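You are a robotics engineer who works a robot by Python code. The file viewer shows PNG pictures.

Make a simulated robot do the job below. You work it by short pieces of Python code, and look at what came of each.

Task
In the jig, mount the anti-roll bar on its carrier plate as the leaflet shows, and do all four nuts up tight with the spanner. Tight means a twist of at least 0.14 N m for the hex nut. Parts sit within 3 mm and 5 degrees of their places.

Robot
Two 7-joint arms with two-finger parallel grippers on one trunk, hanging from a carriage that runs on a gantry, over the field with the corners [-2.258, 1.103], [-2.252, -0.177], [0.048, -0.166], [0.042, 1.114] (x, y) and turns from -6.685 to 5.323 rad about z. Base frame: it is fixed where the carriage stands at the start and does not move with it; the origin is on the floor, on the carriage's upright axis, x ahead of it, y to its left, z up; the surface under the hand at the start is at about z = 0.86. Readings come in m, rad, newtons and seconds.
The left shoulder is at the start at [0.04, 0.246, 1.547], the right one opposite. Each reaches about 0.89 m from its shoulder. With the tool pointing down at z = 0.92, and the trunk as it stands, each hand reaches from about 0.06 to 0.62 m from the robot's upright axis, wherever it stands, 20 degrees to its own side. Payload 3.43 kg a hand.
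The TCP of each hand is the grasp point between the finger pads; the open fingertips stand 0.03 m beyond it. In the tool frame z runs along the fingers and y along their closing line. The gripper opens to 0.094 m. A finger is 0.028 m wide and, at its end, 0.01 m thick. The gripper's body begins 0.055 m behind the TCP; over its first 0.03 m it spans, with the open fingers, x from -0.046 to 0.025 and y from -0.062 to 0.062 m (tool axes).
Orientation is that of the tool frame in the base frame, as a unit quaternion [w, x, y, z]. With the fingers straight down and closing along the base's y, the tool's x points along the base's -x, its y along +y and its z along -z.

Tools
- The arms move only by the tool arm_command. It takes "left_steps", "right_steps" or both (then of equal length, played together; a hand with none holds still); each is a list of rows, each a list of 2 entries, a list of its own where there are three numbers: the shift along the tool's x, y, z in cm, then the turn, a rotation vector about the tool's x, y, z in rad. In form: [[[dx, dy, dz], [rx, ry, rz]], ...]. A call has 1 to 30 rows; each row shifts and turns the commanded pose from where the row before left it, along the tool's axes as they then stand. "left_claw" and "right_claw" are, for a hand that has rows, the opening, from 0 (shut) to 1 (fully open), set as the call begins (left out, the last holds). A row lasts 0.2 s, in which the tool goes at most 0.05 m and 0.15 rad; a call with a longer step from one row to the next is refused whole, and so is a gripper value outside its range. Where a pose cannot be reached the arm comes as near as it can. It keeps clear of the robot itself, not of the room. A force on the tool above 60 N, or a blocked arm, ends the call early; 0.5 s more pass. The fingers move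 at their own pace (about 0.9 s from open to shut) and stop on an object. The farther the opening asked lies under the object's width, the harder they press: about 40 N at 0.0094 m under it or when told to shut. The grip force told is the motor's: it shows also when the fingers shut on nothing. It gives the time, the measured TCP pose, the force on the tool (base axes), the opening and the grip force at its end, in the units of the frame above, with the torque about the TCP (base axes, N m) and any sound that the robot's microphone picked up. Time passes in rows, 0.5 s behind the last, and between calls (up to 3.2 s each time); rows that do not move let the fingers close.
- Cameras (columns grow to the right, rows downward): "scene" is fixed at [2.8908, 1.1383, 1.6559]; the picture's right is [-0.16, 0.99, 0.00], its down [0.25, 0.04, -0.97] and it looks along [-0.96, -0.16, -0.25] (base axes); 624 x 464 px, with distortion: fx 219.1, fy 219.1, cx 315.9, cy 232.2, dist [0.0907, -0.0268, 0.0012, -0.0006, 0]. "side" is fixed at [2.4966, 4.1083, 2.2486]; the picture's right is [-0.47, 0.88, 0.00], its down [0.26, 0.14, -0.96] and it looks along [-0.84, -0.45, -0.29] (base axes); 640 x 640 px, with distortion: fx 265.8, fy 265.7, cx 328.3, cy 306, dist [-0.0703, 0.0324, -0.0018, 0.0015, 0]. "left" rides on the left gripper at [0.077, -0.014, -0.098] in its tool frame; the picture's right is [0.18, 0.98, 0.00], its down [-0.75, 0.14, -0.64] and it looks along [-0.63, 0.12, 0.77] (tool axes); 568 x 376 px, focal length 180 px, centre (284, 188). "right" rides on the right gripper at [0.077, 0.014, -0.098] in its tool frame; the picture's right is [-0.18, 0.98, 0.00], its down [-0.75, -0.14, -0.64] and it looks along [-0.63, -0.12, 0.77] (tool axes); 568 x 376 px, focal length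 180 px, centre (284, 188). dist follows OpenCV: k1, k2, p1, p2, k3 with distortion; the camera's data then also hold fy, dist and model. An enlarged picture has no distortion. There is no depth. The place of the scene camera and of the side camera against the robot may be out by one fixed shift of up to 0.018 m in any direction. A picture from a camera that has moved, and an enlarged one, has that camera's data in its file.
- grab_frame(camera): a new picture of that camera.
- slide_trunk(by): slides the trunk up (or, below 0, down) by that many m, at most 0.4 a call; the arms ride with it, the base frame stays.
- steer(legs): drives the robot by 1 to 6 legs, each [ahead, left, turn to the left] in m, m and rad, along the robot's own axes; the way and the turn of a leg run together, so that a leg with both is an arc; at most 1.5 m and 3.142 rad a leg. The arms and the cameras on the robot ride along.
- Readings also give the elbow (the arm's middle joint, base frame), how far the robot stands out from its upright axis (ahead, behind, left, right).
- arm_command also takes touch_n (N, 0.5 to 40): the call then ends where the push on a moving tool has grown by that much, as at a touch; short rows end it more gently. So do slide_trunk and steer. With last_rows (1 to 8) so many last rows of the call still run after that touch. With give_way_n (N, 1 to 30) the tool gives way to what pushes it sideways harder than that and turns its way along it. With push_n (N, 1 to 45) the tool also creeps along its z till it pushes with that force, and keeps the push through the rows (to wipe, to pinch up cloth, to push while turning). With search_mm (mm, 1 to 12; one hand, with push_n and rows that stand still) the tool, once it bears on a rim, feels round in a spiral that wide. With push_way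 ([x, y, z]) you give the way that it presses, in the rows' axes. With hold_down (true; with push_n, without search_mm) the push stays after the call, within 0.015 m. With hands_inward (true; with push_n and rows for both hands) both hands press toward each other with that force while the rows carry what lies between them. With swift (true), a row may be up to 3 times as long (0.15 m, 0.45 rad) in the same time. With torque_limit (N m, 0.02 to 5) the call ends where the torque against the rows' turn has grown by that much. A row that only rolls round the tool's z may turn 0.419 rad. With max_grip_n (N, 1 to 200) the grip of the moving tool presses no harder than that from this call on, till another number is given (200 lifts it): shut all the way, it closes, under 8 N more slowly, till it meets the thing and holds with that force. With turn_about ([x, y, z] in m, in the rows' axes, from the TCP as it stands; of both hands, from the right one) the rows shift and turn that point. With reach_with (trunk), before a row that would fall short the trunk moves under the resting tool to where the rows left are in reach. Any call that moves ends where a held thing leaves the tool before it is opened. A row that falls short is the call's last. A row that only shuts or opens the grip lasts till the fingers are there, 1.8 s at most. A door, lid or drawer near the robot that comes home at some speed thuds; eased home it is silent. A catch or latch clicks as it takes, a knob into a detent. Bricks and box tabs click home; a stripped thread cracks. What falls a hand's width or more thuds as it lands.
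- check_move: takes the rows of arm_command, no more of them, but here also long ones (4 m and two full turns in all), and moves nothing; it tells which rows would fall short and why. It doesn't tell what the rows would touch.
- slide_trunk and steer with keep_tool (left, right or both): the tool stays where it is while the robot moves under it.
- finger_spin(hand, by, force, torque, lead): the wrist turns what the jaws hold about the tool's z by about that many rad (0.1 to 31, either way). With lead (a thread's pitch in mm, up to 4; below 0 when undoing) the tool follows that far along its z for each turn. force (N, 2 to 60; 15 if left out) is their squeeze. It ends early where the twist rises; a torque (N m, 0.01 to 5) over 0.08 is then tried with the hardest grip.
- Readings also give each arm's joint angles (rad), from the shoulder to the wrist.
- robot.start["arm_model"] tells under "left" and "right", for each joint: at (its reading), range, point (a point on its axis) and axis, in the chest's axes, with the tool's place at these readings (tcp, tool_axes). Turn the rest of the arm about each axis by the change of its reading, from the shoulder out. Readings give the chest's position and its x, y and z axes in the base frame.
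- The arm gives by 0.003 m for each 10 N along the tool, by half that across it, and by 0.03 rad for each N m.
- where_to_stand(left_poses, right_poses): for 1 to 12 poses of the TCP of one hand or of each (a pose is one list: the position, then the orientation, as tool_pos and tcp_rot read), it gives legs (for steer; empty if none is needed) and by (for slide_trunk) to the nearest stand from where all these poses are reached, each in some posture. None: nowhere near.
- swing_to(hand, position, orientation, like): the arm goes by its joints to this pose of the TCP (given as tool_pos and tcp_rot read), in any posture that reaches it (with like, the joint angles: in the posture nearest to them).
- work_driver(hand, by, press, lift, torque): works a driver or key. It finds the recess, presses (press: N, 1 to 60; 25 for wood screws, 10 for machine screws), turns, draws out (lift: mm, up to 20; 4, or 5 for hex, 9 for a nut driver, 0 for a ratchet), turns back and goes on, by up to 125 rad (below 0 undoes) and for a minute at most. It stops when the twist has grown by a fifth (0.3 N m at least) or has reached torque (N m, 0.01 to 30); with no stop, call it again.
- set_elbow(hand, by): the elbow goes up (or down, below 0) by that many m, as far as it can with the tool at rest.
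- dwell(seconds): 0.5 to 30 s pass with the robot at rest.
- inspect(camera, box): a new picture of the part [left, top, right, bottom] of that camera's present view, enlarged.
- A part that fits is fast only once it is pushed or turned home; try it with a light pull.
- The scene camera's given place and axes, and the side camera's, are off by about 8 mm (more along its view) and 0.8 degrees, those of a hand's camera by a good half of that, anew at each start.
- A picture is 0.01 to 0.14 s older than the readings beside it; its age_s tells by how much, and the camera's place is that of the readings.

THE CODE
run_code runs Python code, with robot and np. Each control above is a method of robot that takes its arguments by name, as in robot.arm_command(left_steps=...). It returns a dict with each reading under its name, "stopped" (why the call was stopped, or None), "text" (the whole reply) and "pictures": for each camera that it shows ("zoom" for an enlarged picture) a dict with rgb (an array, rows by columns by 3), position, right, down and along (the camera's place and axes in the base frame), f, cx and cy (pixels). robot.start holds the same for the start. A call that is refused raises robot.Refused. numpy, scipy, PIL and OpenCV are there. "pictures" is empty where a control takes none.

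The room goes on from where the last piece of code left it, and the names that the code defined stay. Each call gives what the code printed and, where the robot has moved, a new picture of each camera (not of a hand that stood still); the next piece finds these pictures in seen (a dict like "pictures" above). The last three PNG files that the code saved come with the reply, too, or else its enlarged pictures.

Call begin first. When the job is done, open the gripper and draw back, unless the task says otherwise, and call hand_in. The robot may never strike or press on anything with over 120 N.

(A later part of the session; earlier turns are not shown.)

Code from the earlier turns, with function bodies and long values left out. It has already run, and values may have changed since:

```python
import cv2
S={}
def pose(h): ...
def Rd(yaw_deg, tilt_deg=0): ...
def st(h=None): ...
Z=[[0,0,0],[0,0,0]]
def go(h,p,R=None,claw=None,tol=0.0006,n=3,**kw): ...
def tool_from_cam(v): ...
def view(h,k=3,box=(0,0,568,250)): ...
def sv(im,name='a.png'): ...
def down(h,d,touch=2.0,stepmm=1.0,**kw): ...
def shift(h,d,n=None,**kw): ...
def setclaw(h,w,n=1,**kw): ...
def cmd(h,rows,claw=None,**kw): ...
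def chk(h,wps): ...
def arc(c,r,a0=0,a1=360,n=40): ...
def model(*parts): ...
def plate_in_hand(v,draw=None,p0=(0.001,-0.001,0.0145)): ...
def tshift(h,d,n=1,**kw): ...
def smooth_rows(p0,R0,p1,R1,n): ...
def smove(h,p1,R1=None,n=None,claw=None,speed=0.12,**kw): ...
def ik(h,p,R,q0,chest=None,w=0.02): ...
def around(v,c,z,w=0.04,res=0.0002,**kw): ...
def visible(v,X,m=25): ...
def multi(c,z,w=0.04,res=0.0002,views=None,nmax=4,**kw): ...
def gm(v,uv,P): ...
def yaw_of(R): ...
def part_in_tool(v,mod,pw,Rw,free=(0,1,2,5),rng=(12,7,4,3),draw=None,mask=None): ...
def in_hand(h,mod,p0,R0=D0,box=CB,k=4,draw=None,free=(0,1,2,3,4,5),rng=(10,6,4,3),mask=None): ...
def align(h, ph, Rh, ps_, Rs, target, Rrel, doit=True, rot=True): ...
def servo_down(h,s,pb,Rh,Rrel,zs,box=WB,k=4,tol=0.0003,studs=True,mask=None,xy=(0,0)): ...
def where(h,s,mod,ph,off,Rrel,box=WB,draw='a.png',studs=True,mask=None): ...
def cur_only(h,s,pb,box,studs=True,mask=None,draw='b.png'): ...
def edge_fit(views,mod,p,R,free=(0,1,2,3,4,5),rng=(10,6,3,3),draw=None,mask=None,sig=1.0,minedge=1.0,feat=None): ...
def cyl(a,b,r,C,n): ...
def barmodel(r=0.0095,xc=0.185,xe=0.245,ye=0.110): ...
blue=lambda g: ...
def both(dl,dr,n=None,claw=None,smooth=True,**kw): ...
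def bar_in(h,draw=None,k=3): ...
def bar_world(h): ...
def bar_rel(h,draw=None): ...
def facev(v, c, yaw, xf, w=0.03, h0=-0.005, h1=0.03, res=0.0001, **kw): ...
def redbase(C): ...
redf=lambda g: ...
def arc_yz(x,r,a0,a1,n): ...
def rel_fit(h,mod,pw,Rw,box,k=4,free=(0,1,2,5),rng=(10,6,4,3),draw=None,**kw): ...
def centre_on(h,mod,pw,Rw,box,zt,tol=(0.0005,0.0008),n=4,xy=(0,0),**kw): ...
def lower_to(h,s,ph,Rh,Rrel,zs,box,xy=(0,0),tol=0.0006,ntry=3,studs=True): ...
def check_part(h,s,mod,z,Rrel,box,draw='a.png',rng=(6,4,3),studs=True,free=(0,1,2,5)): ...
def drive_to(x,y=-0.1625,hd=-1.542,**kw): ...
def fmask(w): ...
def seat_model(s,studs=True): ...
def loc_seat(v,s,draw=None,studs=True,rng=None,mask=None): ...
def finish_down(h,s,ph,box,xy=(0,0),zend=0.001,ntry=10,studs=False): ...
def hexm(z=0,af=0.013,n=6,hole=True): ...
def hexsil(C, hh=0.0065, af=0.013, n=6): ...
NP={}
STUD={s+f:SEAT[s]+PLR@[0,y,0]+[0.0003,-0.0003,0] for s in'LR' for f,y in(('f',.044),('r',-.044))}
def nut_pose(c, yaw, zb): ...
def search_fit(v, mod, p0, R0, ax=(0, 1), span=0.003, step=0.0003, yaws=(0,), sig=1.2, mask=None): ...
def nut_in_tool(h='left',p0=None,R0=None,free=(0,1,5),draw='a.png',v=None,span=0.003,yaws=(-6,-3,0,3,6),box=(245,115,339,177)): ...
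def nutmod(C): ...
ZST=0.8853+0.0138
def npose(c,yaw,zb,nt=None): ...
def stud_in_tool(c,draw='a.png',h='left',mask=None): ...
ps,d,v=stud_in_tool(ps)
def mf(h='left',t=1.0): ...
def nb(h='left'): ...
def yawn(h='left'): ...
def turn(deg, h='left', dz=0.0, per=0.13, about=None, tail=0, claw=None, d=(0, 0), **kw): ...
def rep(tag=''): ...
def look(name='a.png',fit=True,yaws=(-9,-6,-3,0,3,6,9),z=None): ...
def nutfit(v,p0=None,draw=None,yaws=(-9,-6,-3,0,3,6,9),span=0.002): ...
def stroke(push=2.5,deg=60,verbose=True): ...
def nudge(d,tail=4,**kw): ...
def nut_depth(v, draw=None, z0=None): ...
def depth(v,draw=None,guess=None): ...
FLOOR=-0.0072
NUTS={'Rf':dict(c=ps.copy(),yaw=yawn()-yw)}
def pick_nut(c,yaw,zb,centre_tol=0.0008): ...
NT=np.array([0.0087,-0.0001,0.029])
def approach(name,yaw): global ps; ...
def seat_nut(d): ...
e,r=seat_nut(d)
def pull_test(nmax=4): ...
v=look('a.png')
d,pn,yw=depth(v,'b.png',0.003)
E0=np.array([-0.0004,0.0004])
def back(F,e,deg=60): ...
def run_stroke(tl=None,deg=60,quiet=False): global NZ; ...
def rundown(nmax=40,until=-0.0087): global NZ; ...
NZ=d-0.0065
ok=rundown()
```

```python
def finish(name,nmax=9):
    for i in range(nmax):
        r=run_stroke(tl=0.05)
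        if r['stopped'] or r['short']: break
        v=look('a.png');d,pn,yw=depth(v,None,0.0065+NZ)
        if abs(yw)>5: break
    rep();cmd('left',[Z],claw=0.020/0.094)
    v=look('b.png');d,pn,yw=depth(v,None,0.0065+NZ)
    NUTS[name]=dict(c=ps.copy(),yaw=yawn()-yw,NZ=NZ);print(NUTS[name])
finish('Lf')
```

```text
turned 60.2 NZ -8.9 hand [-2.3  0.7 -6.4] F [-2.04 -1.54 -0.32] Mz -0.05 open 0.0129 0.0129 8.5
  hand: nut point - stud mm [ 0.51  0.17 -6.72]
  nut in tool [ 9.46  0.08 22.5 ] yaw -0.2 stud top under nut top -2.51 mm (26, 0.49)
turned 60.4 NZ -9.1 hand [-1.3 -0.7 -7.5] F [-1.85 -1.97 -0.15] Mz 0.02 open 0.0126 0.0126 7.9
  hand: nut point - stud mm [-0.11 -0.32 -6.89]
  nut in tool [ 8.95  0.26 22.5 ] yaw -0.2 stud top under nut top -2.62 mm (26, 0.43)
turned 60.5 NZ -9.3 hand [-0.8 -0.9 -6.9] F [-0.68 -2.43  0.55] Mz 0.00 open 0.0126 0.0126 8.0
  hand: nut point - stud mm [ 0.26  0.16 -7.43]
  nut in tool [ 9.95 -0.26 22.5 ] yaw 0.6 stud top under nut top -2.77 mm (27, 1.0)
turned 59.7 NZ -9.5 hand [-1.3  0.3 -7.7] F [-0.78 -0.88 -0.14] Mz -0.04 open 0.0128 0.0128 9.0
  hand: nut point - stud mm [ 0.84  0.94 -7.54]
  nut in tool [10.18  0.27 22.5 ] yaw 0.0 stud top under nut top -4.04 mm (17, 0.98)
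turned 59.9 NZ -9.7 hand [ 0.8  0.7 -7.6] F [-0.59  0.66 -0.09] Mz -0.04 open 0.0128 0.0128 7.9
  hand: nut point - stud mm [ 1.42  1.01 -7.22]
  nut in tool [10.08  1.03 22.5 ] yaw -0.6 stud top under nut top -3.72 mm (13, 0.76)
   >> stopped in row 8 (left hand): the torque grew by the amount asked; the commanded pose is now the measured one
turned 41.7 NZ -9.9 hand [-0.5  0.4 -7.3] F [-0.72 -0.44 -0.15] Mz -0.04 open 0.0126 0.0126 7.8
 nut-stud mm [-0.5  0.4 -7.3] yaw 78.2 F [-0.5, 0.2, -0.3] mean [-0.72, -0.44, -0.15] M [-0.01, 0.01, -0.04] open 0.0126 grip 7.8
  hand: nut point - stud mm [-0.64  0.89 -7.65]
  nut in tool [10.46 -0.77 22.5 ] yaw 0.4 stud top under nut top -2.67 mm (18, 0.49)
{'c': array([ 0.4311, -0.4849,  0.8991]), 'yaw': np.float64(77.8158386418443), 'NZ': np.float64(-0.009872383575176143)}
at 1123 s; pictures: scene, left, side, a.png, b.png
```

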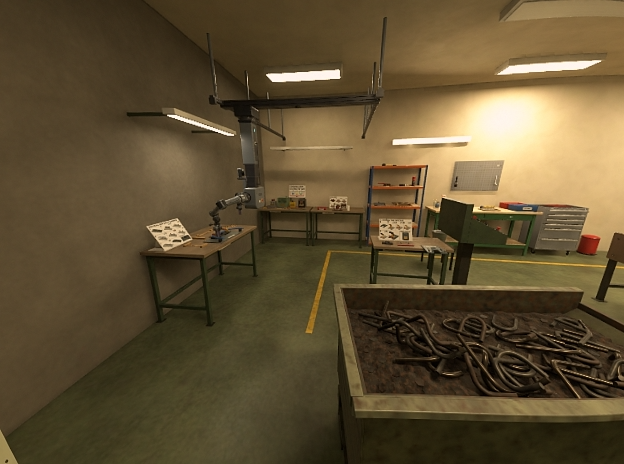

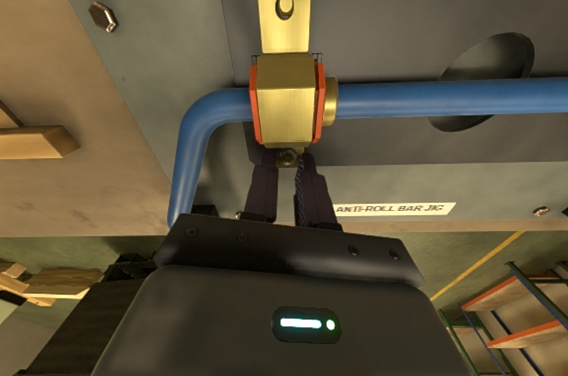

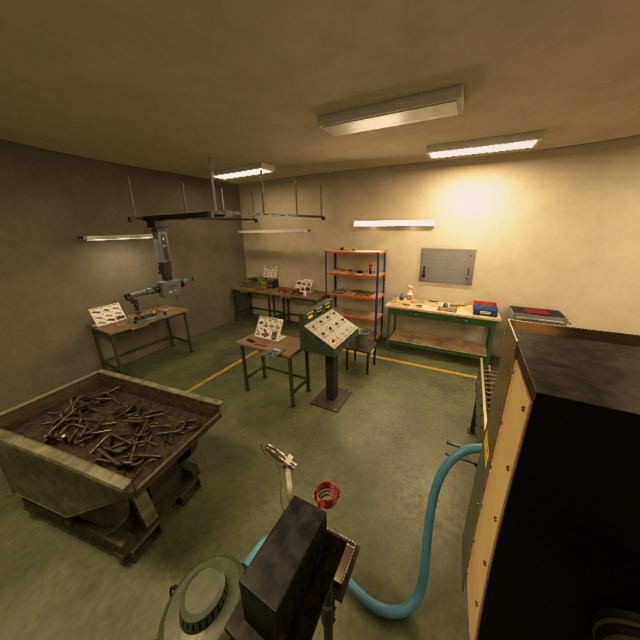

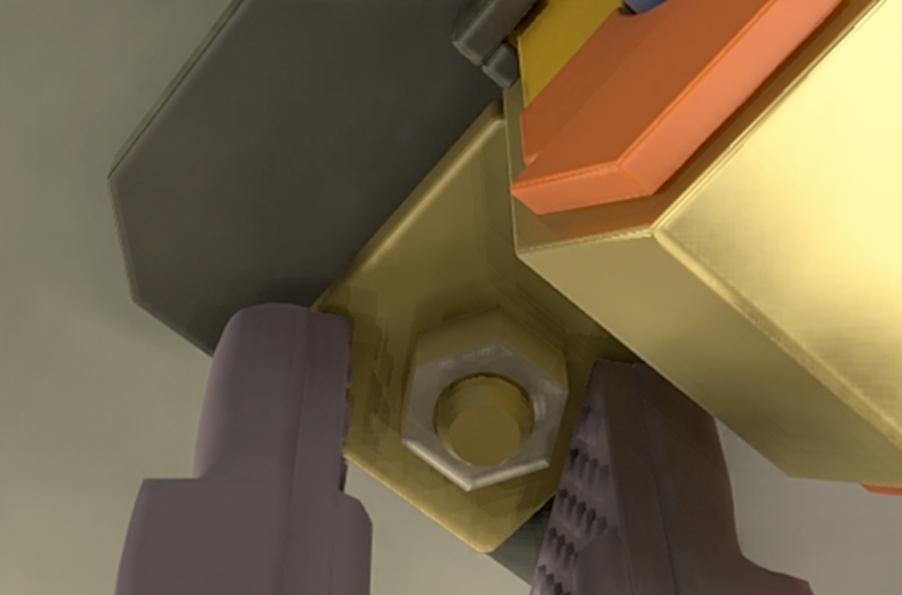

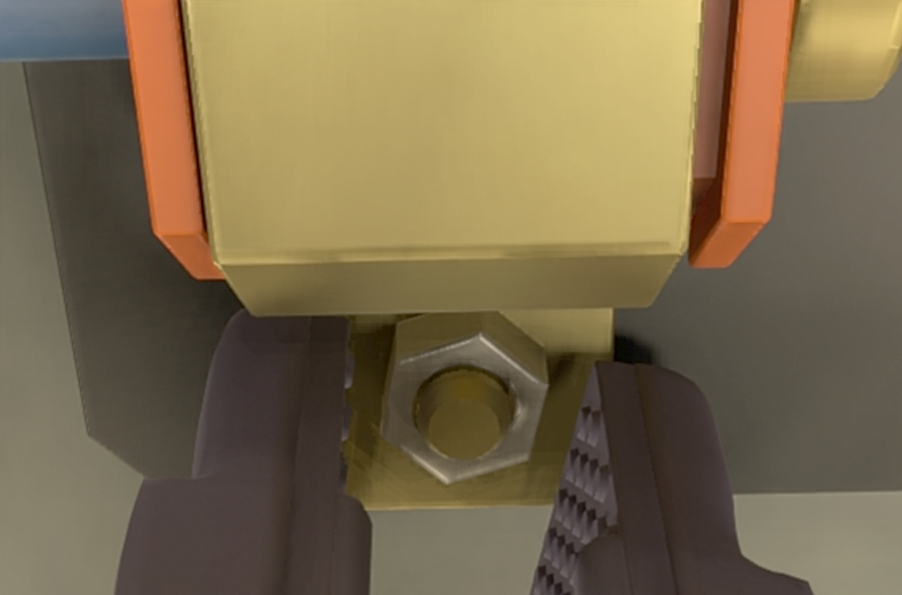

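```python
r=down('left',-0.012,touch=4,stepmm=2);r=shift('left',[0,0,0.11],n=5)
p0,R0=pose('left')
r=smove('left',[0.28,-0.55,1.03],Rd(-180),speed=0.15)
drive_to(-0.215);st()
c1=NP['n1'][0]
R=Rd(-176.7);p=np.array([c1[0],c1[1],0.8568])-R@np.array([0.0098,-0.0002,0.0307])
print(chk('left',[(p+[0,0,0.12],R),(p+[0,0,0.03],R),(p,R)])[:400])
r=smove('left',p+[0,0,0.12],R,claw=0.020/0.094,speed=0.15)
r=go('left',p+[0,0,0.028],R,n=1);st('left')
v=view('left',k=6,box=(240,100,334,162))
sc,pp,RR=search_fit(v,nutmod,c1,NP['n1'][1],span=0.002,yaws=(-4,-2,0,2,4))
pp,RR,q=edge_fit(v,nutmod,pp,RR,free=(0,1,5),rng=(3,3,2),draw='a.png');print(pp,yaw_of(RR),q)
sv(around(v,pp,0.8686,w=0.025,res=0.0001,step=0.005,gain=1.3,marks=[(-0.1213,-0.637,0.0057)]),'b.png')
```

```text
robot at [-0.2217, -0.1608, -1.535]
left p [ 0.0325 -0.5503  1.0291] yaw -179.66 z [-0.002  0.004 -1.   ] F [0.2, 0.4, 0.7] M [-0.01, -0.04, 0.01] open 0.0198 grip 0.0
right p [-0.5608 -0.5618  1.0603] yaw -50.05 z [-0.001   0.0027 -1.    ] F [-0.2, -0.2, 0.7] M [-0.01, -0.01, -0.02] open 0.0139 grip 0.1
  t 1132.5 stopped None
every row is in reach
left p [-0.1412 -0.6465  0.9137] yaw -176.33 z [-0.0041  0.0019 -1.    ] F [0.2, 0.2, 0.3] M [0.0, -0.06, -0.03] open 0.0198 grip 0.0
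  t 1137.3 stopped None
[-0.1342 -0.6446  0.8635] 5.477650953904331 (64, 0.53)
at 1137 s; pictures: scene, right, left, side, a.png, b.png
```

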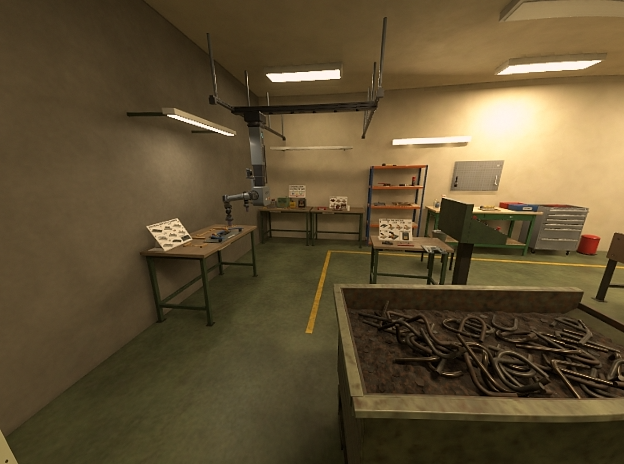

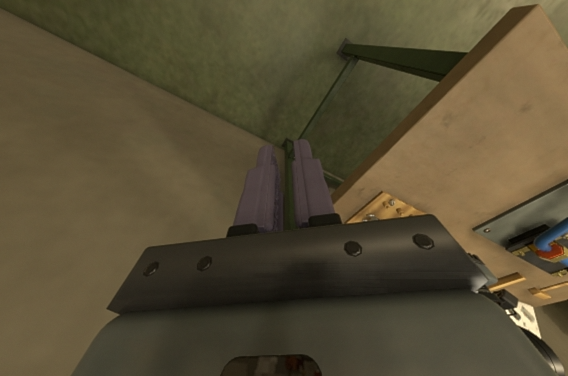

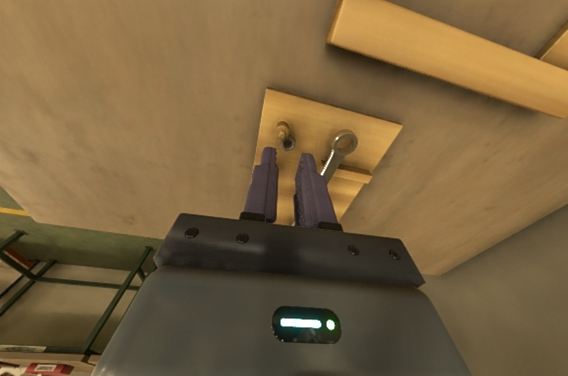

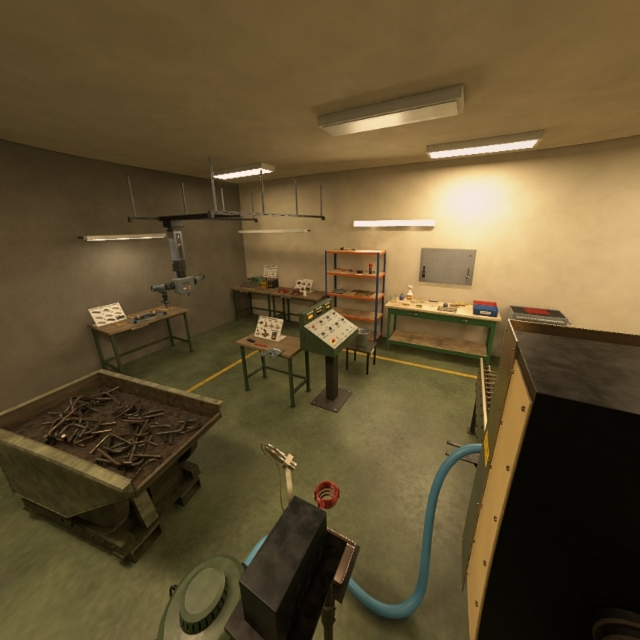

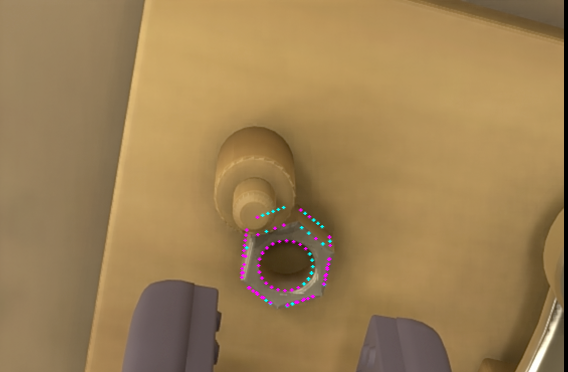

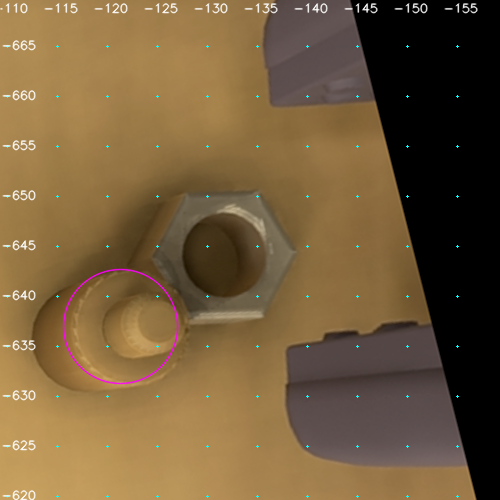

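```python
c1=pp.copy();R=Rd(-177.5);p=np.array([c1[0],c1[1],0.8568])-R@np.array([0.0100,-0.0002,0.0307])
r=go('left',p+[0,0,0.020],R,n=2);st('left')
r=down('left',0.016,touch=2,stepmm=1.0);st('left')
v=view('left',k=6,box=(245,115,339,177));tp,tR=tool_from_cam(v);z=(tR.T@(c1-tp))[2];print(tR.T@(c1-tp))
pn,Rn,v=nut_in_tool(p0=[0.01,0,z],v=v,draw='b.png')
```

```text
left p [-0.1437 -0.6447  0.9059] yaw -177.36 z [-0.004  -0.0001 -1.    ] F [0.3, 0.2, 1.2] M [0.02, 0.01, 0.0] open 0.0198 grip 0.1
  t 1139.0 stopped None
left p [-0.145  -0.6438  0.8918] yaw -177.36 z [-0.004  -0.0001 -1.    ] F [0.0, 0.0, 0.3] M [0.0, 0.04, -0.01] open 0.0198 grip 0.0
  t 1142.5 stopped None
[0.0101 0.001  0.0278]
nut in tool mm [ 9.6739  0.438  27.8391] rot [ 0.      0.     -1.2545] (64, 0.53) score 2.67
at 1143 s; pictures: scene, left, side, b.png
```

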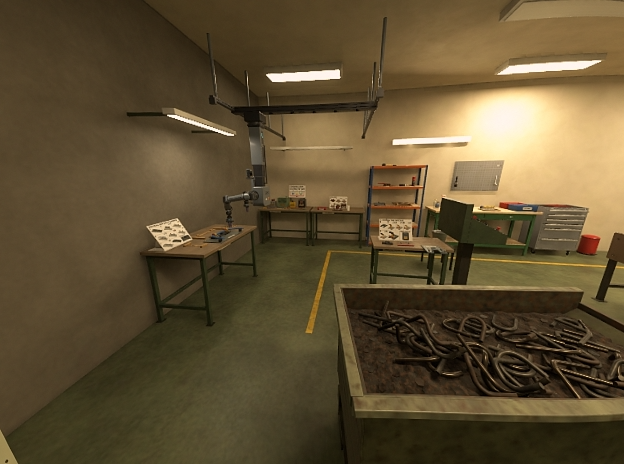

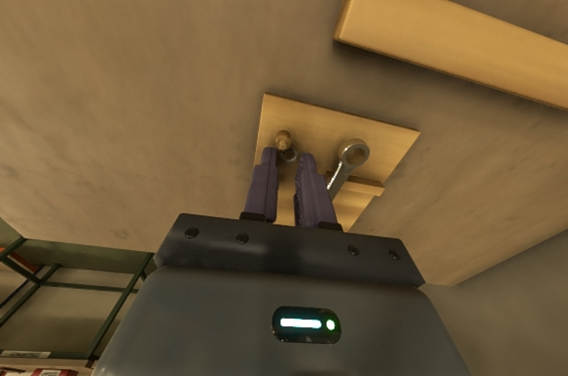

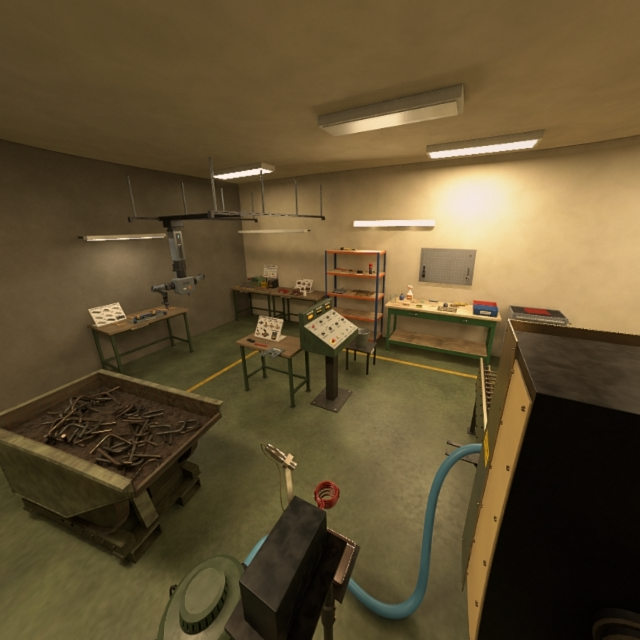

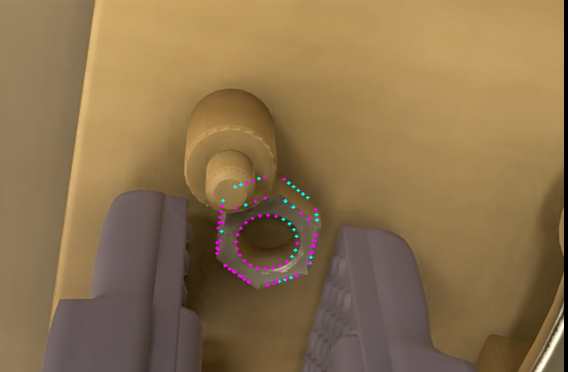

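```python
r=tshift('left',[0,0.0005,0.002])
r=down('left',0.005,touch=2,stepmm=0.5);st('left')
r=nudge([0,0,0.0006]);print(S['left_mean force'])
r=setclaw('left',0.0,n=4,max_grip_n=15);st('left');print(S['left_mean force'])
pn,Rn,v=nut_in_tool(p0=[0.0097,0,0.0238],draw='b.png',span=0.002)
if 0.012<S['left_opening']<0.0135:
    r=down('left',-0.022,touch=3,stepmm=1.5);st('left')
    if not r['stopped']: r=shift('left',[0,0,0.05],n=4)
    pn,Rn,v=nut_in_tool(p0=pn,span=0.0015,yaws=(0,))
    sv(cv2.resize(v['rgb'][100:372,150:400],None,fx=3,fy=3,interpolation=cv2.INTER_CUBIC),'c.png')
```

```text
>> stopped in row 6 (left hand): the force on the tool changed by as much as was asked; the commanded pose now lies on the row's line, as far along as the tool got
left p [-0.1451 -0.6448  0.888 ] yaw -177.36 z [-0.004  -0.0001 -1.    ] F [0.2, 0.1, -0.2] M [0.01, -0.05, 0.01] open 0.0198 grip 0.0
  t 1144.8 stopped stopped in row 6 (left hand): the force on the tool changed by as much as was asked; the commanded pose now lies on the row's line, as far along as the tool got
[0.29, -0.26, -0.15]
left p [-0.1439 -0.6459  0.8884] yaw -177.36 z [-0.004  -0.0001 -1.    ] F [0.2, 0.3, -0.3] M [-0.02, -0.03, -0.03] open 0.0124 grip 12.5
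  t 1147.6 stopped None
[0.11, -0.31, 0.18]
nut in tool mm [ 9.6415 -0.4746 23.8   ] rot [ 0.      0.     -7.1568] (68, 0.49) score 2.61
left p [-0.1448 -0.6468  0.9111] yaw -177.25 z [-0.004  -0.0001 -1.    ] F [-0.7, -0.7, -0.2] M [-0.01, 0.03, 0.02] open 0.0124 grip 13.1
  t 1150.9 stopped None
nut in tool mm [ 9.6814 -0.363  23.8   ] rot [ 0.      0.     -0.5407] (71, 0.54) score 2.99
at 1152 s; pictures: scene, left, side, b.png, a.png, c.png
```

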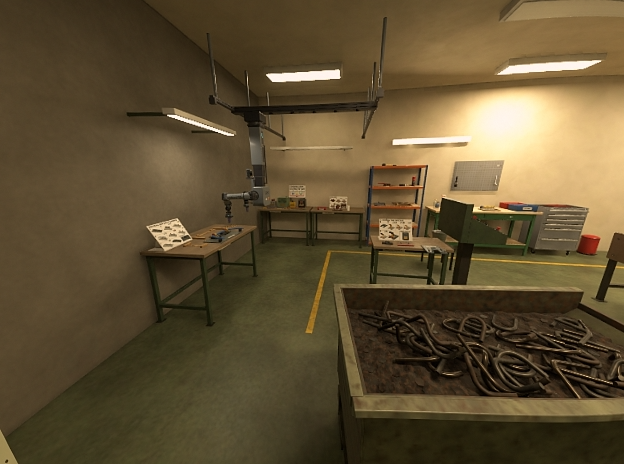

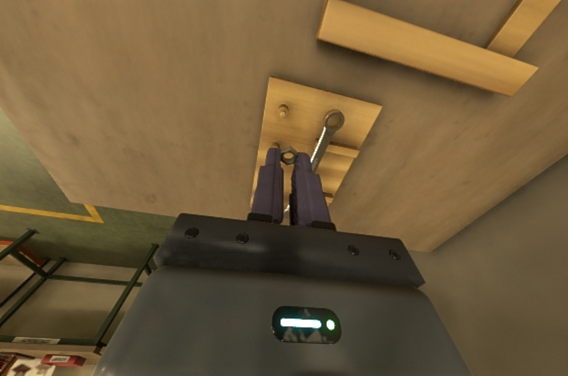

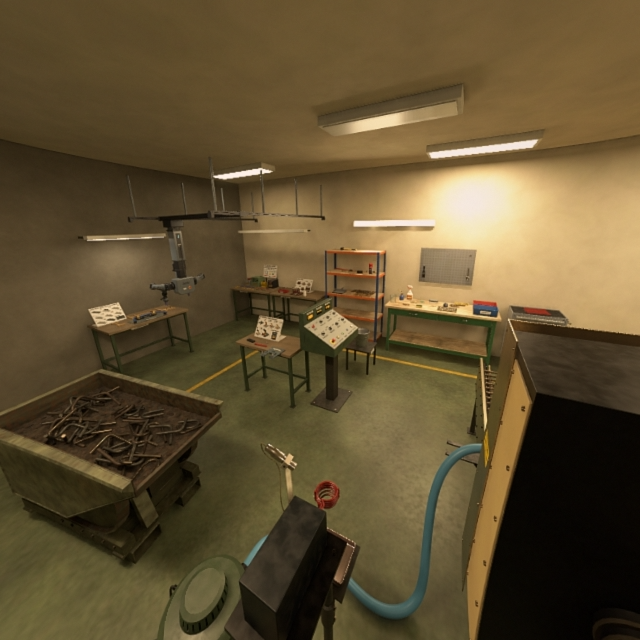

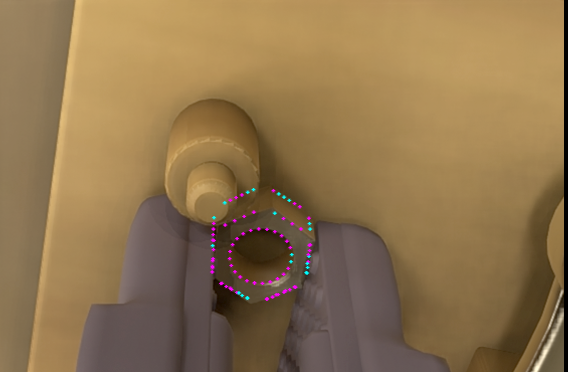

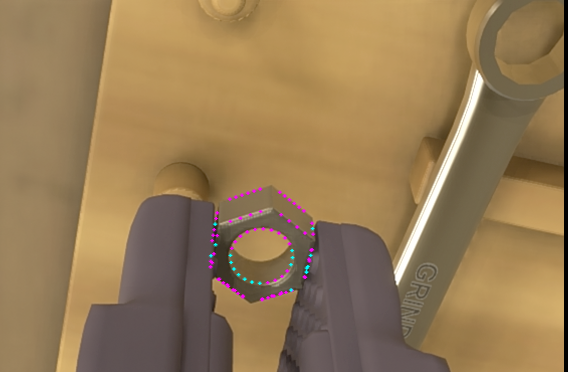

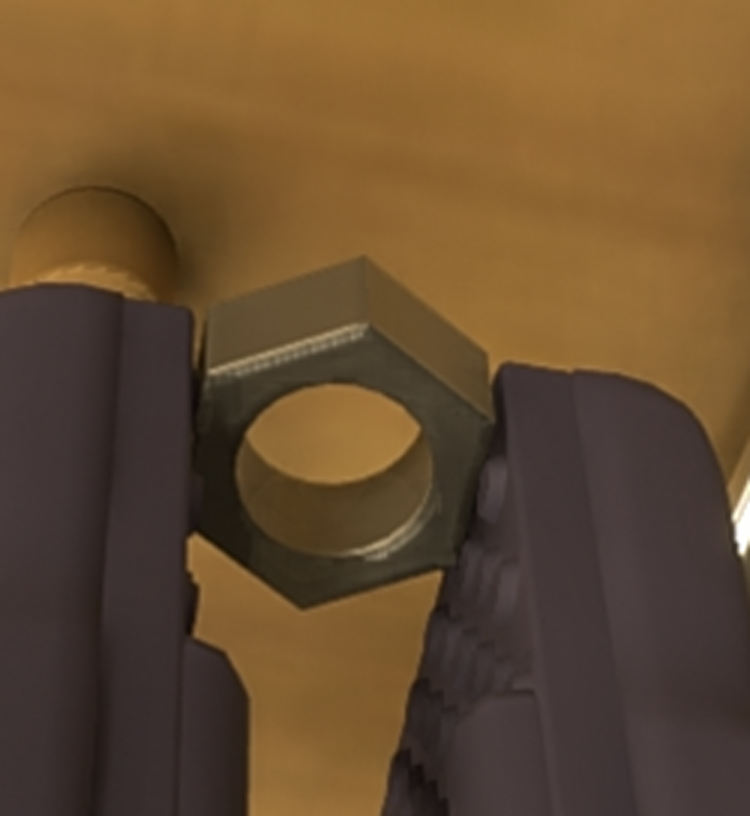

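```python
NT=np.array([0.0097,-0.0003,0.0303])
p0,R0=pose('left');r=smove('left',p0+[0,0,0.07],R0)
r=smove('left',[0.15,-0.57,1.03],Rd(-130),speed=0.15)
c=STUD['Lr'];p,R=npose(c,-40,ZST+0.022)
print(chk('left',[(p+[0,0,0.07],R),(p,R),npose(c,-35,ZST),npose(c,-90,ZST),npose(c,-125,ZST-0.01)])[:600])
st('left');print(S['left_joint angles'])
```

```text
every row is in reach
left p [ 0.1506 -0.571   1.0317] yaw -130.10 z [ 0.008  -0.0029 -1.    ] F [-0.1, 0.5, -0.2] M [0.02, -0.02, 0.0] open 0.0124 grip 12.9
  t 1157.0 stopped None
[1.744, 1.117, -1.993, 1.95, -1.299, -0.035, 1.655]
at 1157 s; pictures: scene, left, side
```

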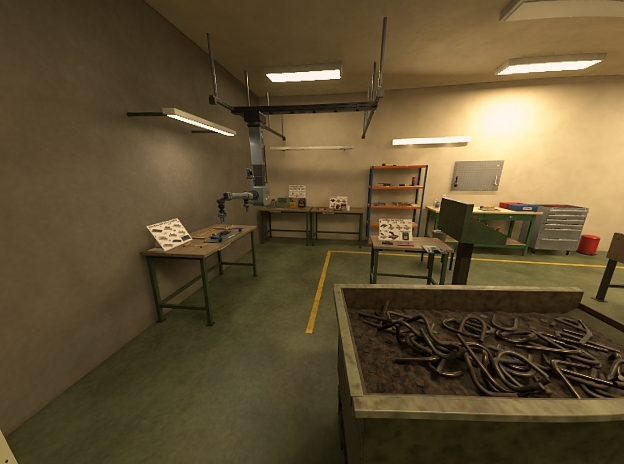

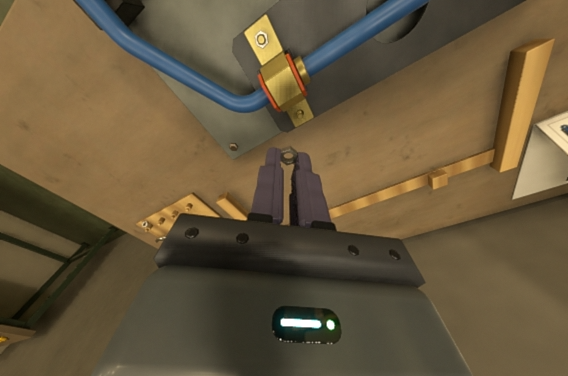

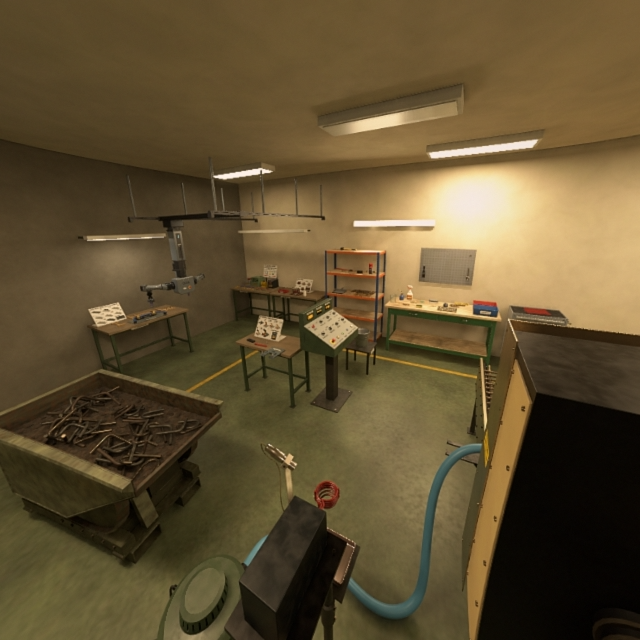

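```python
d=approach('Lr',-40);print(S['left_joint angles'],S.get("left joints allow a turn about the tool's z of"))
```

```text
left p [ 0.4398 -0.5801  0.9493] yaw -40.13 z [-0.0051 -0.0024 -1.    ] F [-0.1, 0.1, -0.6] M [-0.01, 0.02, -0.01] open 0.0124 grip 13.5
  t 1163.4 stopped None
stud [ 0.431  -0.5738  0.8991] (21, 0.27) in tool mm [11.4201 -0.7627 50.2789] nut minus stud mm [ 1.7059 -0.7156 19.9727]
stud [ 0.4292 -0.5737  0.8991] (15, 0.76) in tool mm [10.7742 -1.9208 46.1101] nut minus stud mm [ 1.9279  0.5814 15.8014]
[1.445, 1.171, -1.983, 1.007, -1.087, 0.234, 2.321] [5.411, -0.698]
at 1164 s; pictures: scene, left, side, b.png, a.png
```

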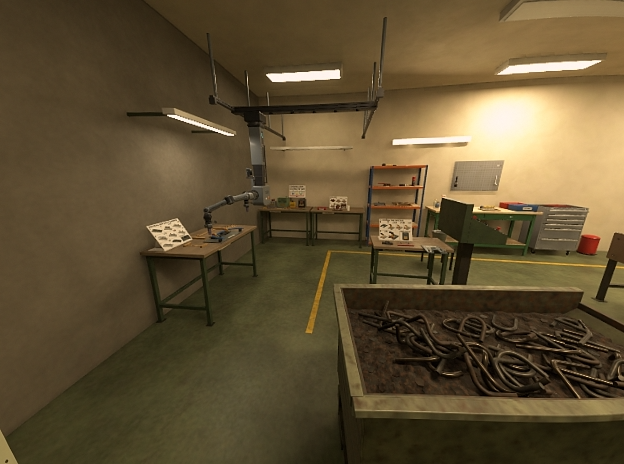

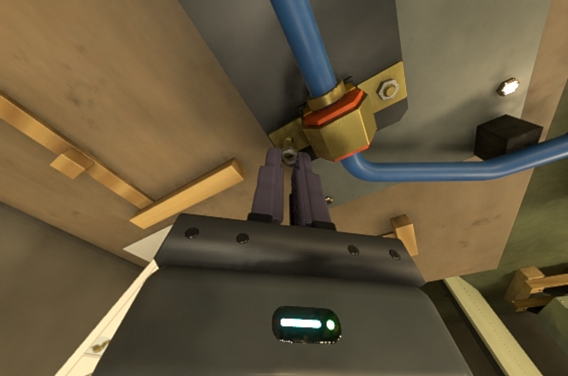

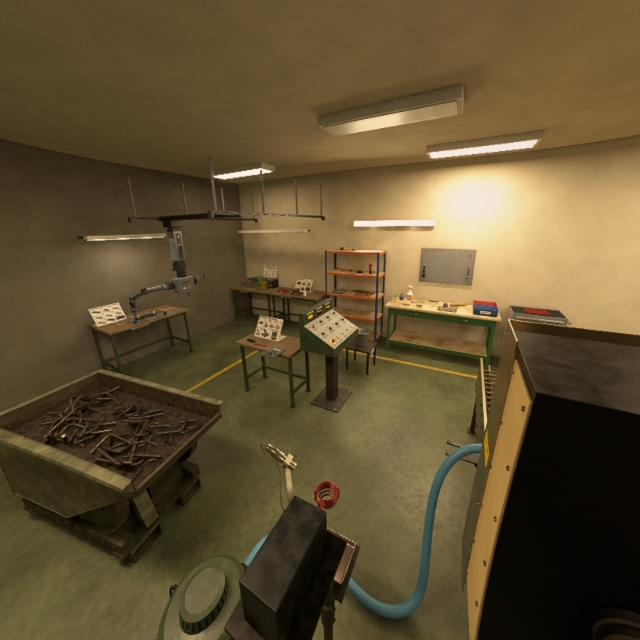

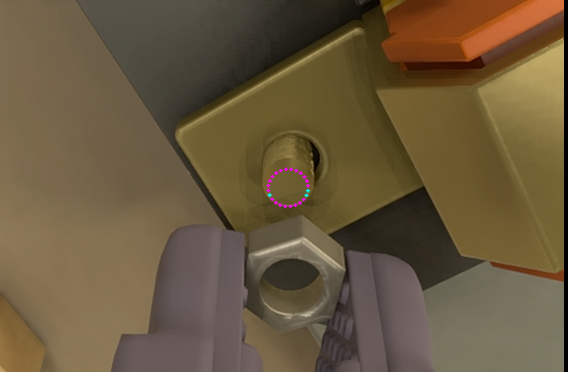

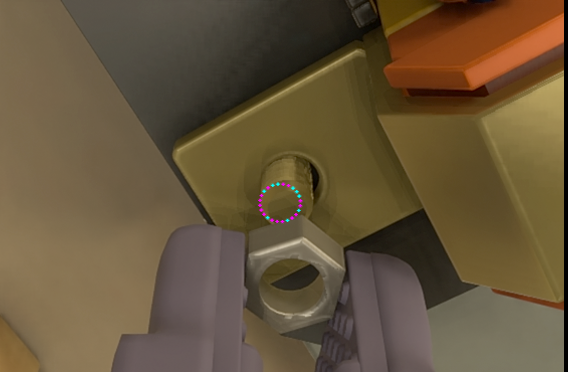

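```python
ps=np.array([0.431,-0.5735,ZST]);d=np.array([0.0001,0.0004,0.0158])
e,r=seat_nut(d)
if e[2]<-0.0015:
    r=turn(((yawn()+120+180)%360)-180,push_n=2.5,tail=2);rep('turn');v=look('b.png')
```

```text
above nut-stud mm [-0.1 -2.   2.4] yaw -39.9 F [-0.3, 0.2, 0.0] mean [0.11, -0.31, 0.18] M [0.02, -0.02, -0.01] open 0.0124 grip 13.3
   >> stopped in row 11 (left hand): the force on the tool changed by as much as was asked; the commanded pose now lies on the row's line, as far along as the tool got
touch nut-stud mm [ 0.5 -1.8  0.1] yaw -39.8 F [0.6, 0.4, 1.6] mean [0.11, -0.31, 0.18] M [-0.01, 0.01, 0.01] open 0.0124 grip 12.6
  hand: nut point - stud mm [ 0.82 -1.57 -0.77]
at 1168 s; pictures: scene, left, side, a.png
```

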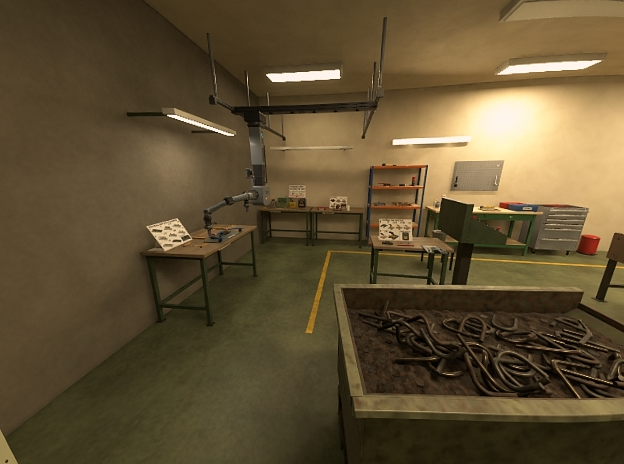

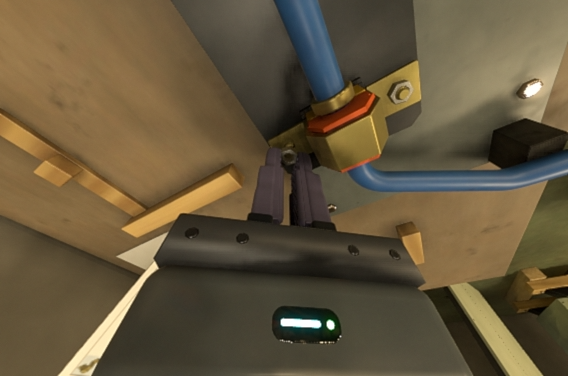

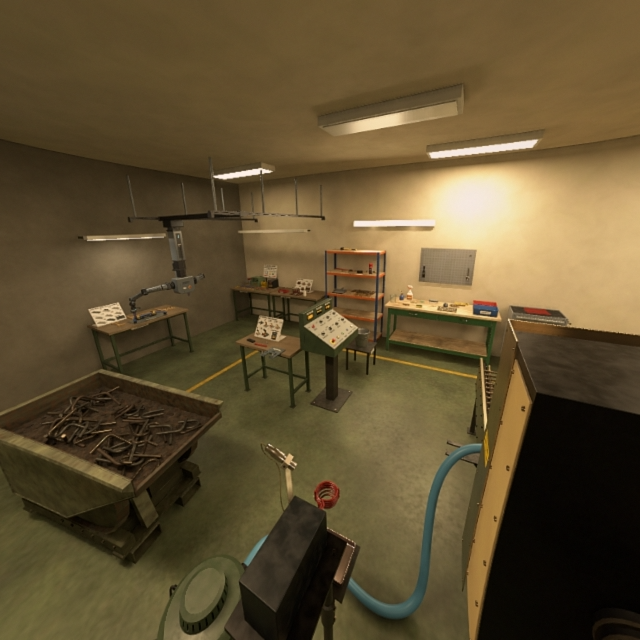

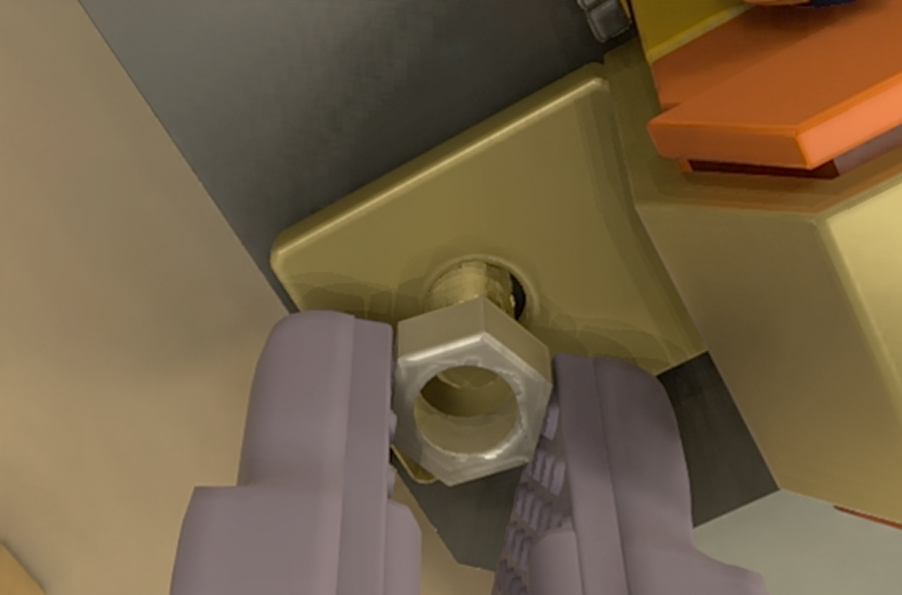

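```python
r=nudge([-0.0007,0.0014,0.001],tail=1);rep()
r=down('left',0.006,touch=2,stepmm=0.5);rep('touch')
v=look('a.png');tp,tR=tool_from_cam(v);e=tp+tR@NT-ps
if e[2]<-0.0018:
    r=turn(((yawn()+120+180)%360)-180,push_n=2.5,tail=2);rep('turn');v=look('b.png')
```

```text
nut-stud mm [-0.3 -0.6  0.7] yaw -39.8 F [-0.4, 0.9, -0.2] mean [0.11, -0.31, 0.18] M [0.0, -0.03, 0.02] open 0.0124 grip 12.6
   >> stopped in row 7 (left hand): the force on the tool changed by as much as was asked; the commanded pose now lies on the row's line, as far along as the tool got
touch nut-stud mm [ 0.6  1.  -0.9] yaw -39.8 F [0.7, 0.3, 0.0] mean [0.11, -0.31, 0.18] M [-0.02, -0.02, -0.01] open 0.0124 grip 13.2
  hand: nut point - stud mm [ 0.64  1.58 -0.71]
at 1171 s; pictures: scene, side, a.png
```

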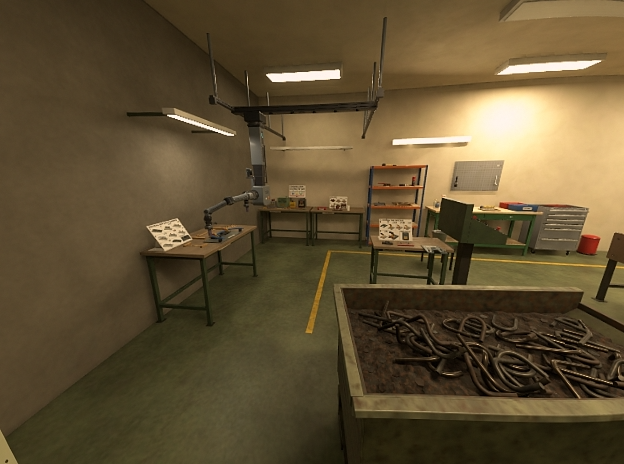

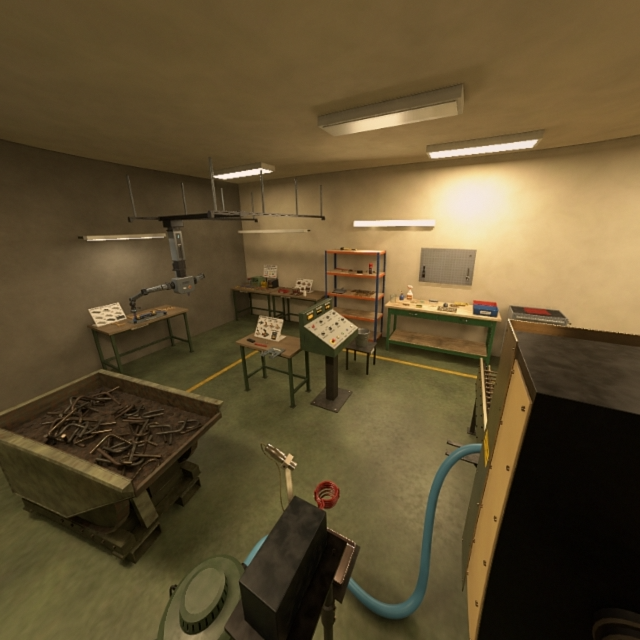

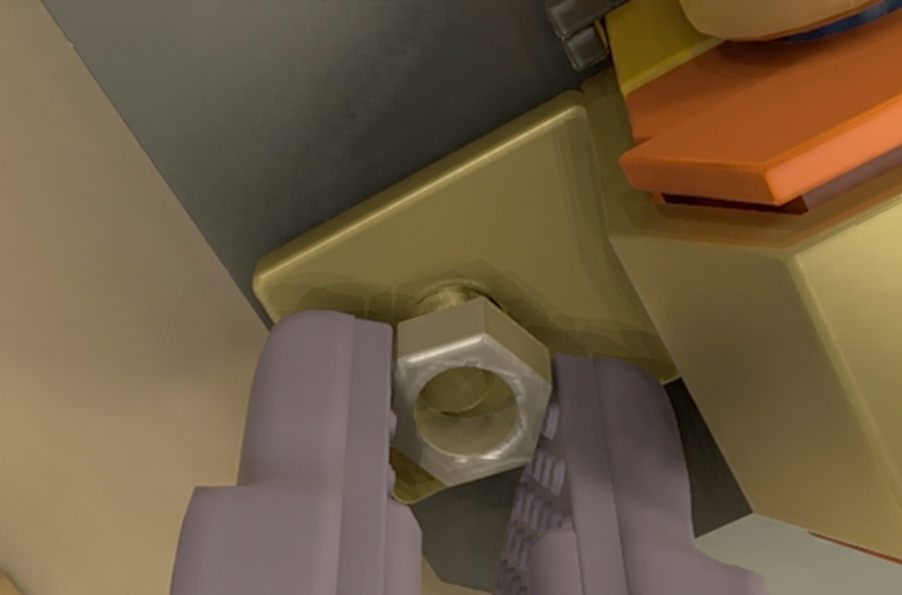

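```python
r=nudge([-0.0003,-0.0007,-0.0004]);rep()
for i in range(8):
    F=np.array(S['left_mean force'])
    if nb()[2]-ps[2]<-0.002 and F[2]>1.2: break
    dz=-0.0005 if F[2]<1.5 else 0
    r=nudge([0.00015*F[0],0.00015*F[1],dz]);rep()
    if F[2]>3.5: break
v=look('a.png')
```

```text
nut-stud mm [-1.3 -0.7 -1.4] yaw -39.8 F [-0.3, -0.4, -0.3] mean [0.25, 0.05, -0.13] M [0.02, 0.03, 0.0] open 0.0124 grip 12.8
 nut-stud mm [-1.5  0.5 -3.2] yaw -39.8 F [2.9, 1.2, -0.3] mean [0.9, 0.08, 0.28] M [0.01, -0.01, -0.03] open 0.0125 grip 12.9
 nut-stud mm [-1.4  0.4 -3.3] yaw -39.9 F [1.9, -0.4, 0.2] mean [2.57, 0.47, 0.13] M [0.01, -0.06, -0.02] open 0.0124 grip 13.2
 nut-stud mm [-1.2 -0.4 -4.8] yaw -39.9 F [3.3, -0.8, -1.2] mean [2.64, 0.19, -0.58] M [-0.03, -0.11, 0.04] open 0.0124 grip 12.5
 nut-stud mm [-1.3 -0.3 -4.8] yaw -39.9 F [-0.3, 0.6, 0.5] mean [0.67, 0.35, 0.37] M [0.02, -0.05, 0.02] open 0.0124 grip 13.2
 nut-stud mm [-1.3 -0.4 -4.8] yaw -39.6 F [-1.0, 2.1, 2.5] mean [-1.72, 2.17, 3.46] M [0.06, 0.06, -0.02] open 0.0124 grip 12.6
  hand: nut point - stud mm [-0.69 -0.1  -4.53]
at 1178 s; pictures: scene, side, a.png
```

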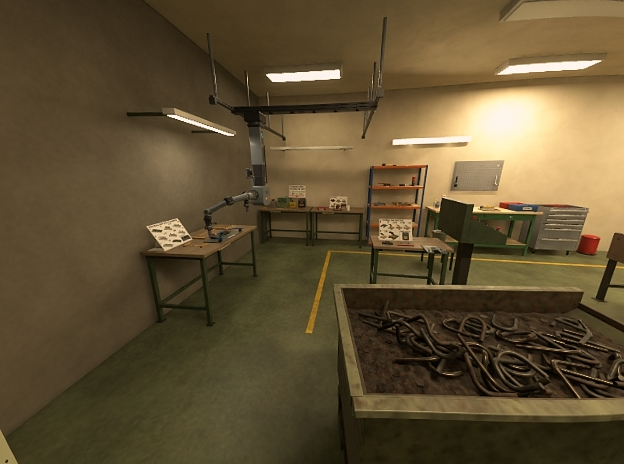

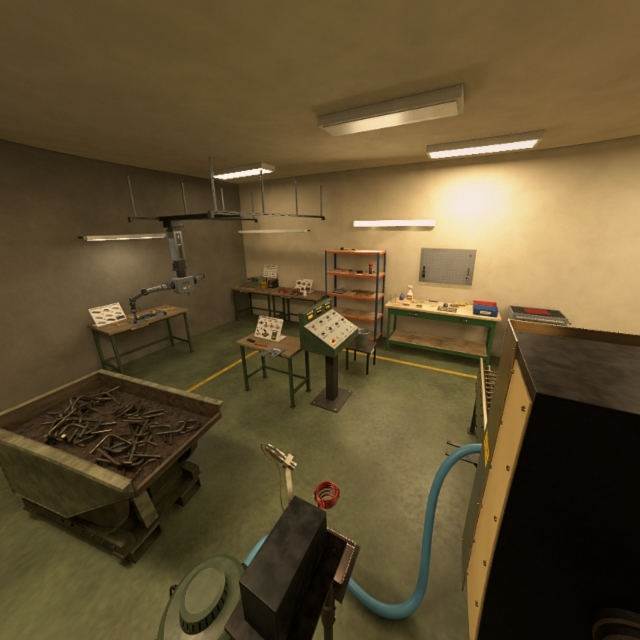

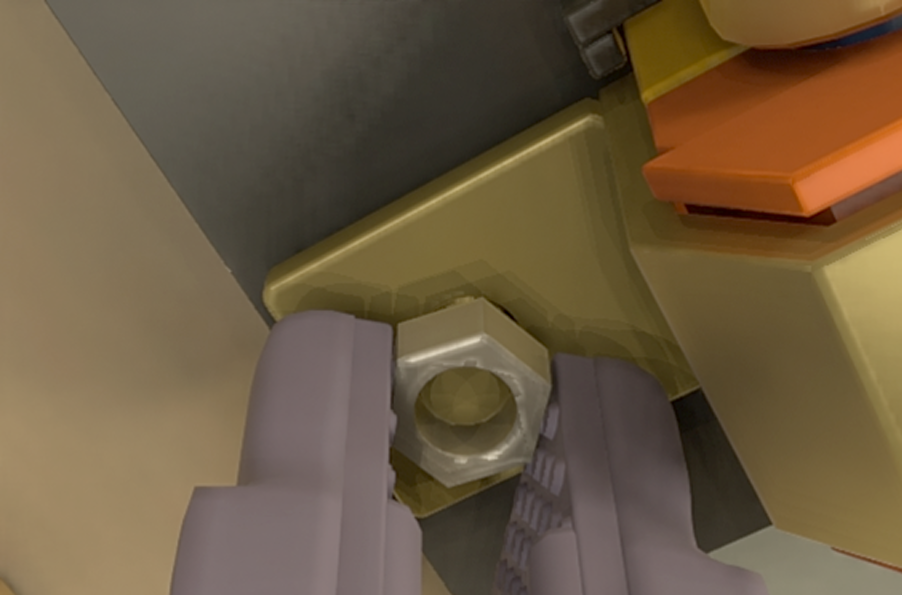

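```python
r=nudge([-0.0002,0.0002,0],tail=0)
r=turn(((yawn()+120+180)%360)-180,push_n=2.5,tail=2);rep('turn')
ok=pull_test(3);print(ok)
v=look('a.png');d,pn,yw=depth(v,'b.png',0.0027)
```

```text
turn nut-stud mm [-1.1 -0.1 -4. ] yaw -120.5 F [-1.4, 2.3, 1.1] mean [-0.96, 1.64, 2.89] M [0.04, -0.01, -0.03] open 0.0124 grip 12.8
 pull nut-stud mm [-1.1 -0.1 -3.9] yaw -120.3 F [1.0, -0.4, -3.7] mean [0.56, -0.6, -3.4] M [-0.04, -0.01, -0.03] open 0.0124 grip 12.7
 ease nut-stud mm [-1.1 -0.  -3.9] yaw -120.3 F [-0.5, -0.2, 0.5] mean [0.26, -0.16, -0.13] M [0.02, -0.03, -0.02] open 0.0124 grip 13.4
True
  hand: nut point - stud mm [-0.44  0.31 -3.88]
  nut in tool [ 9.65 -0.32 23.8 ] yaw 1.3 stud top under nut top 2.43 mm (23, 0.62)
at 1183 s; pictures: scene, left, side, a.png, b.png
```

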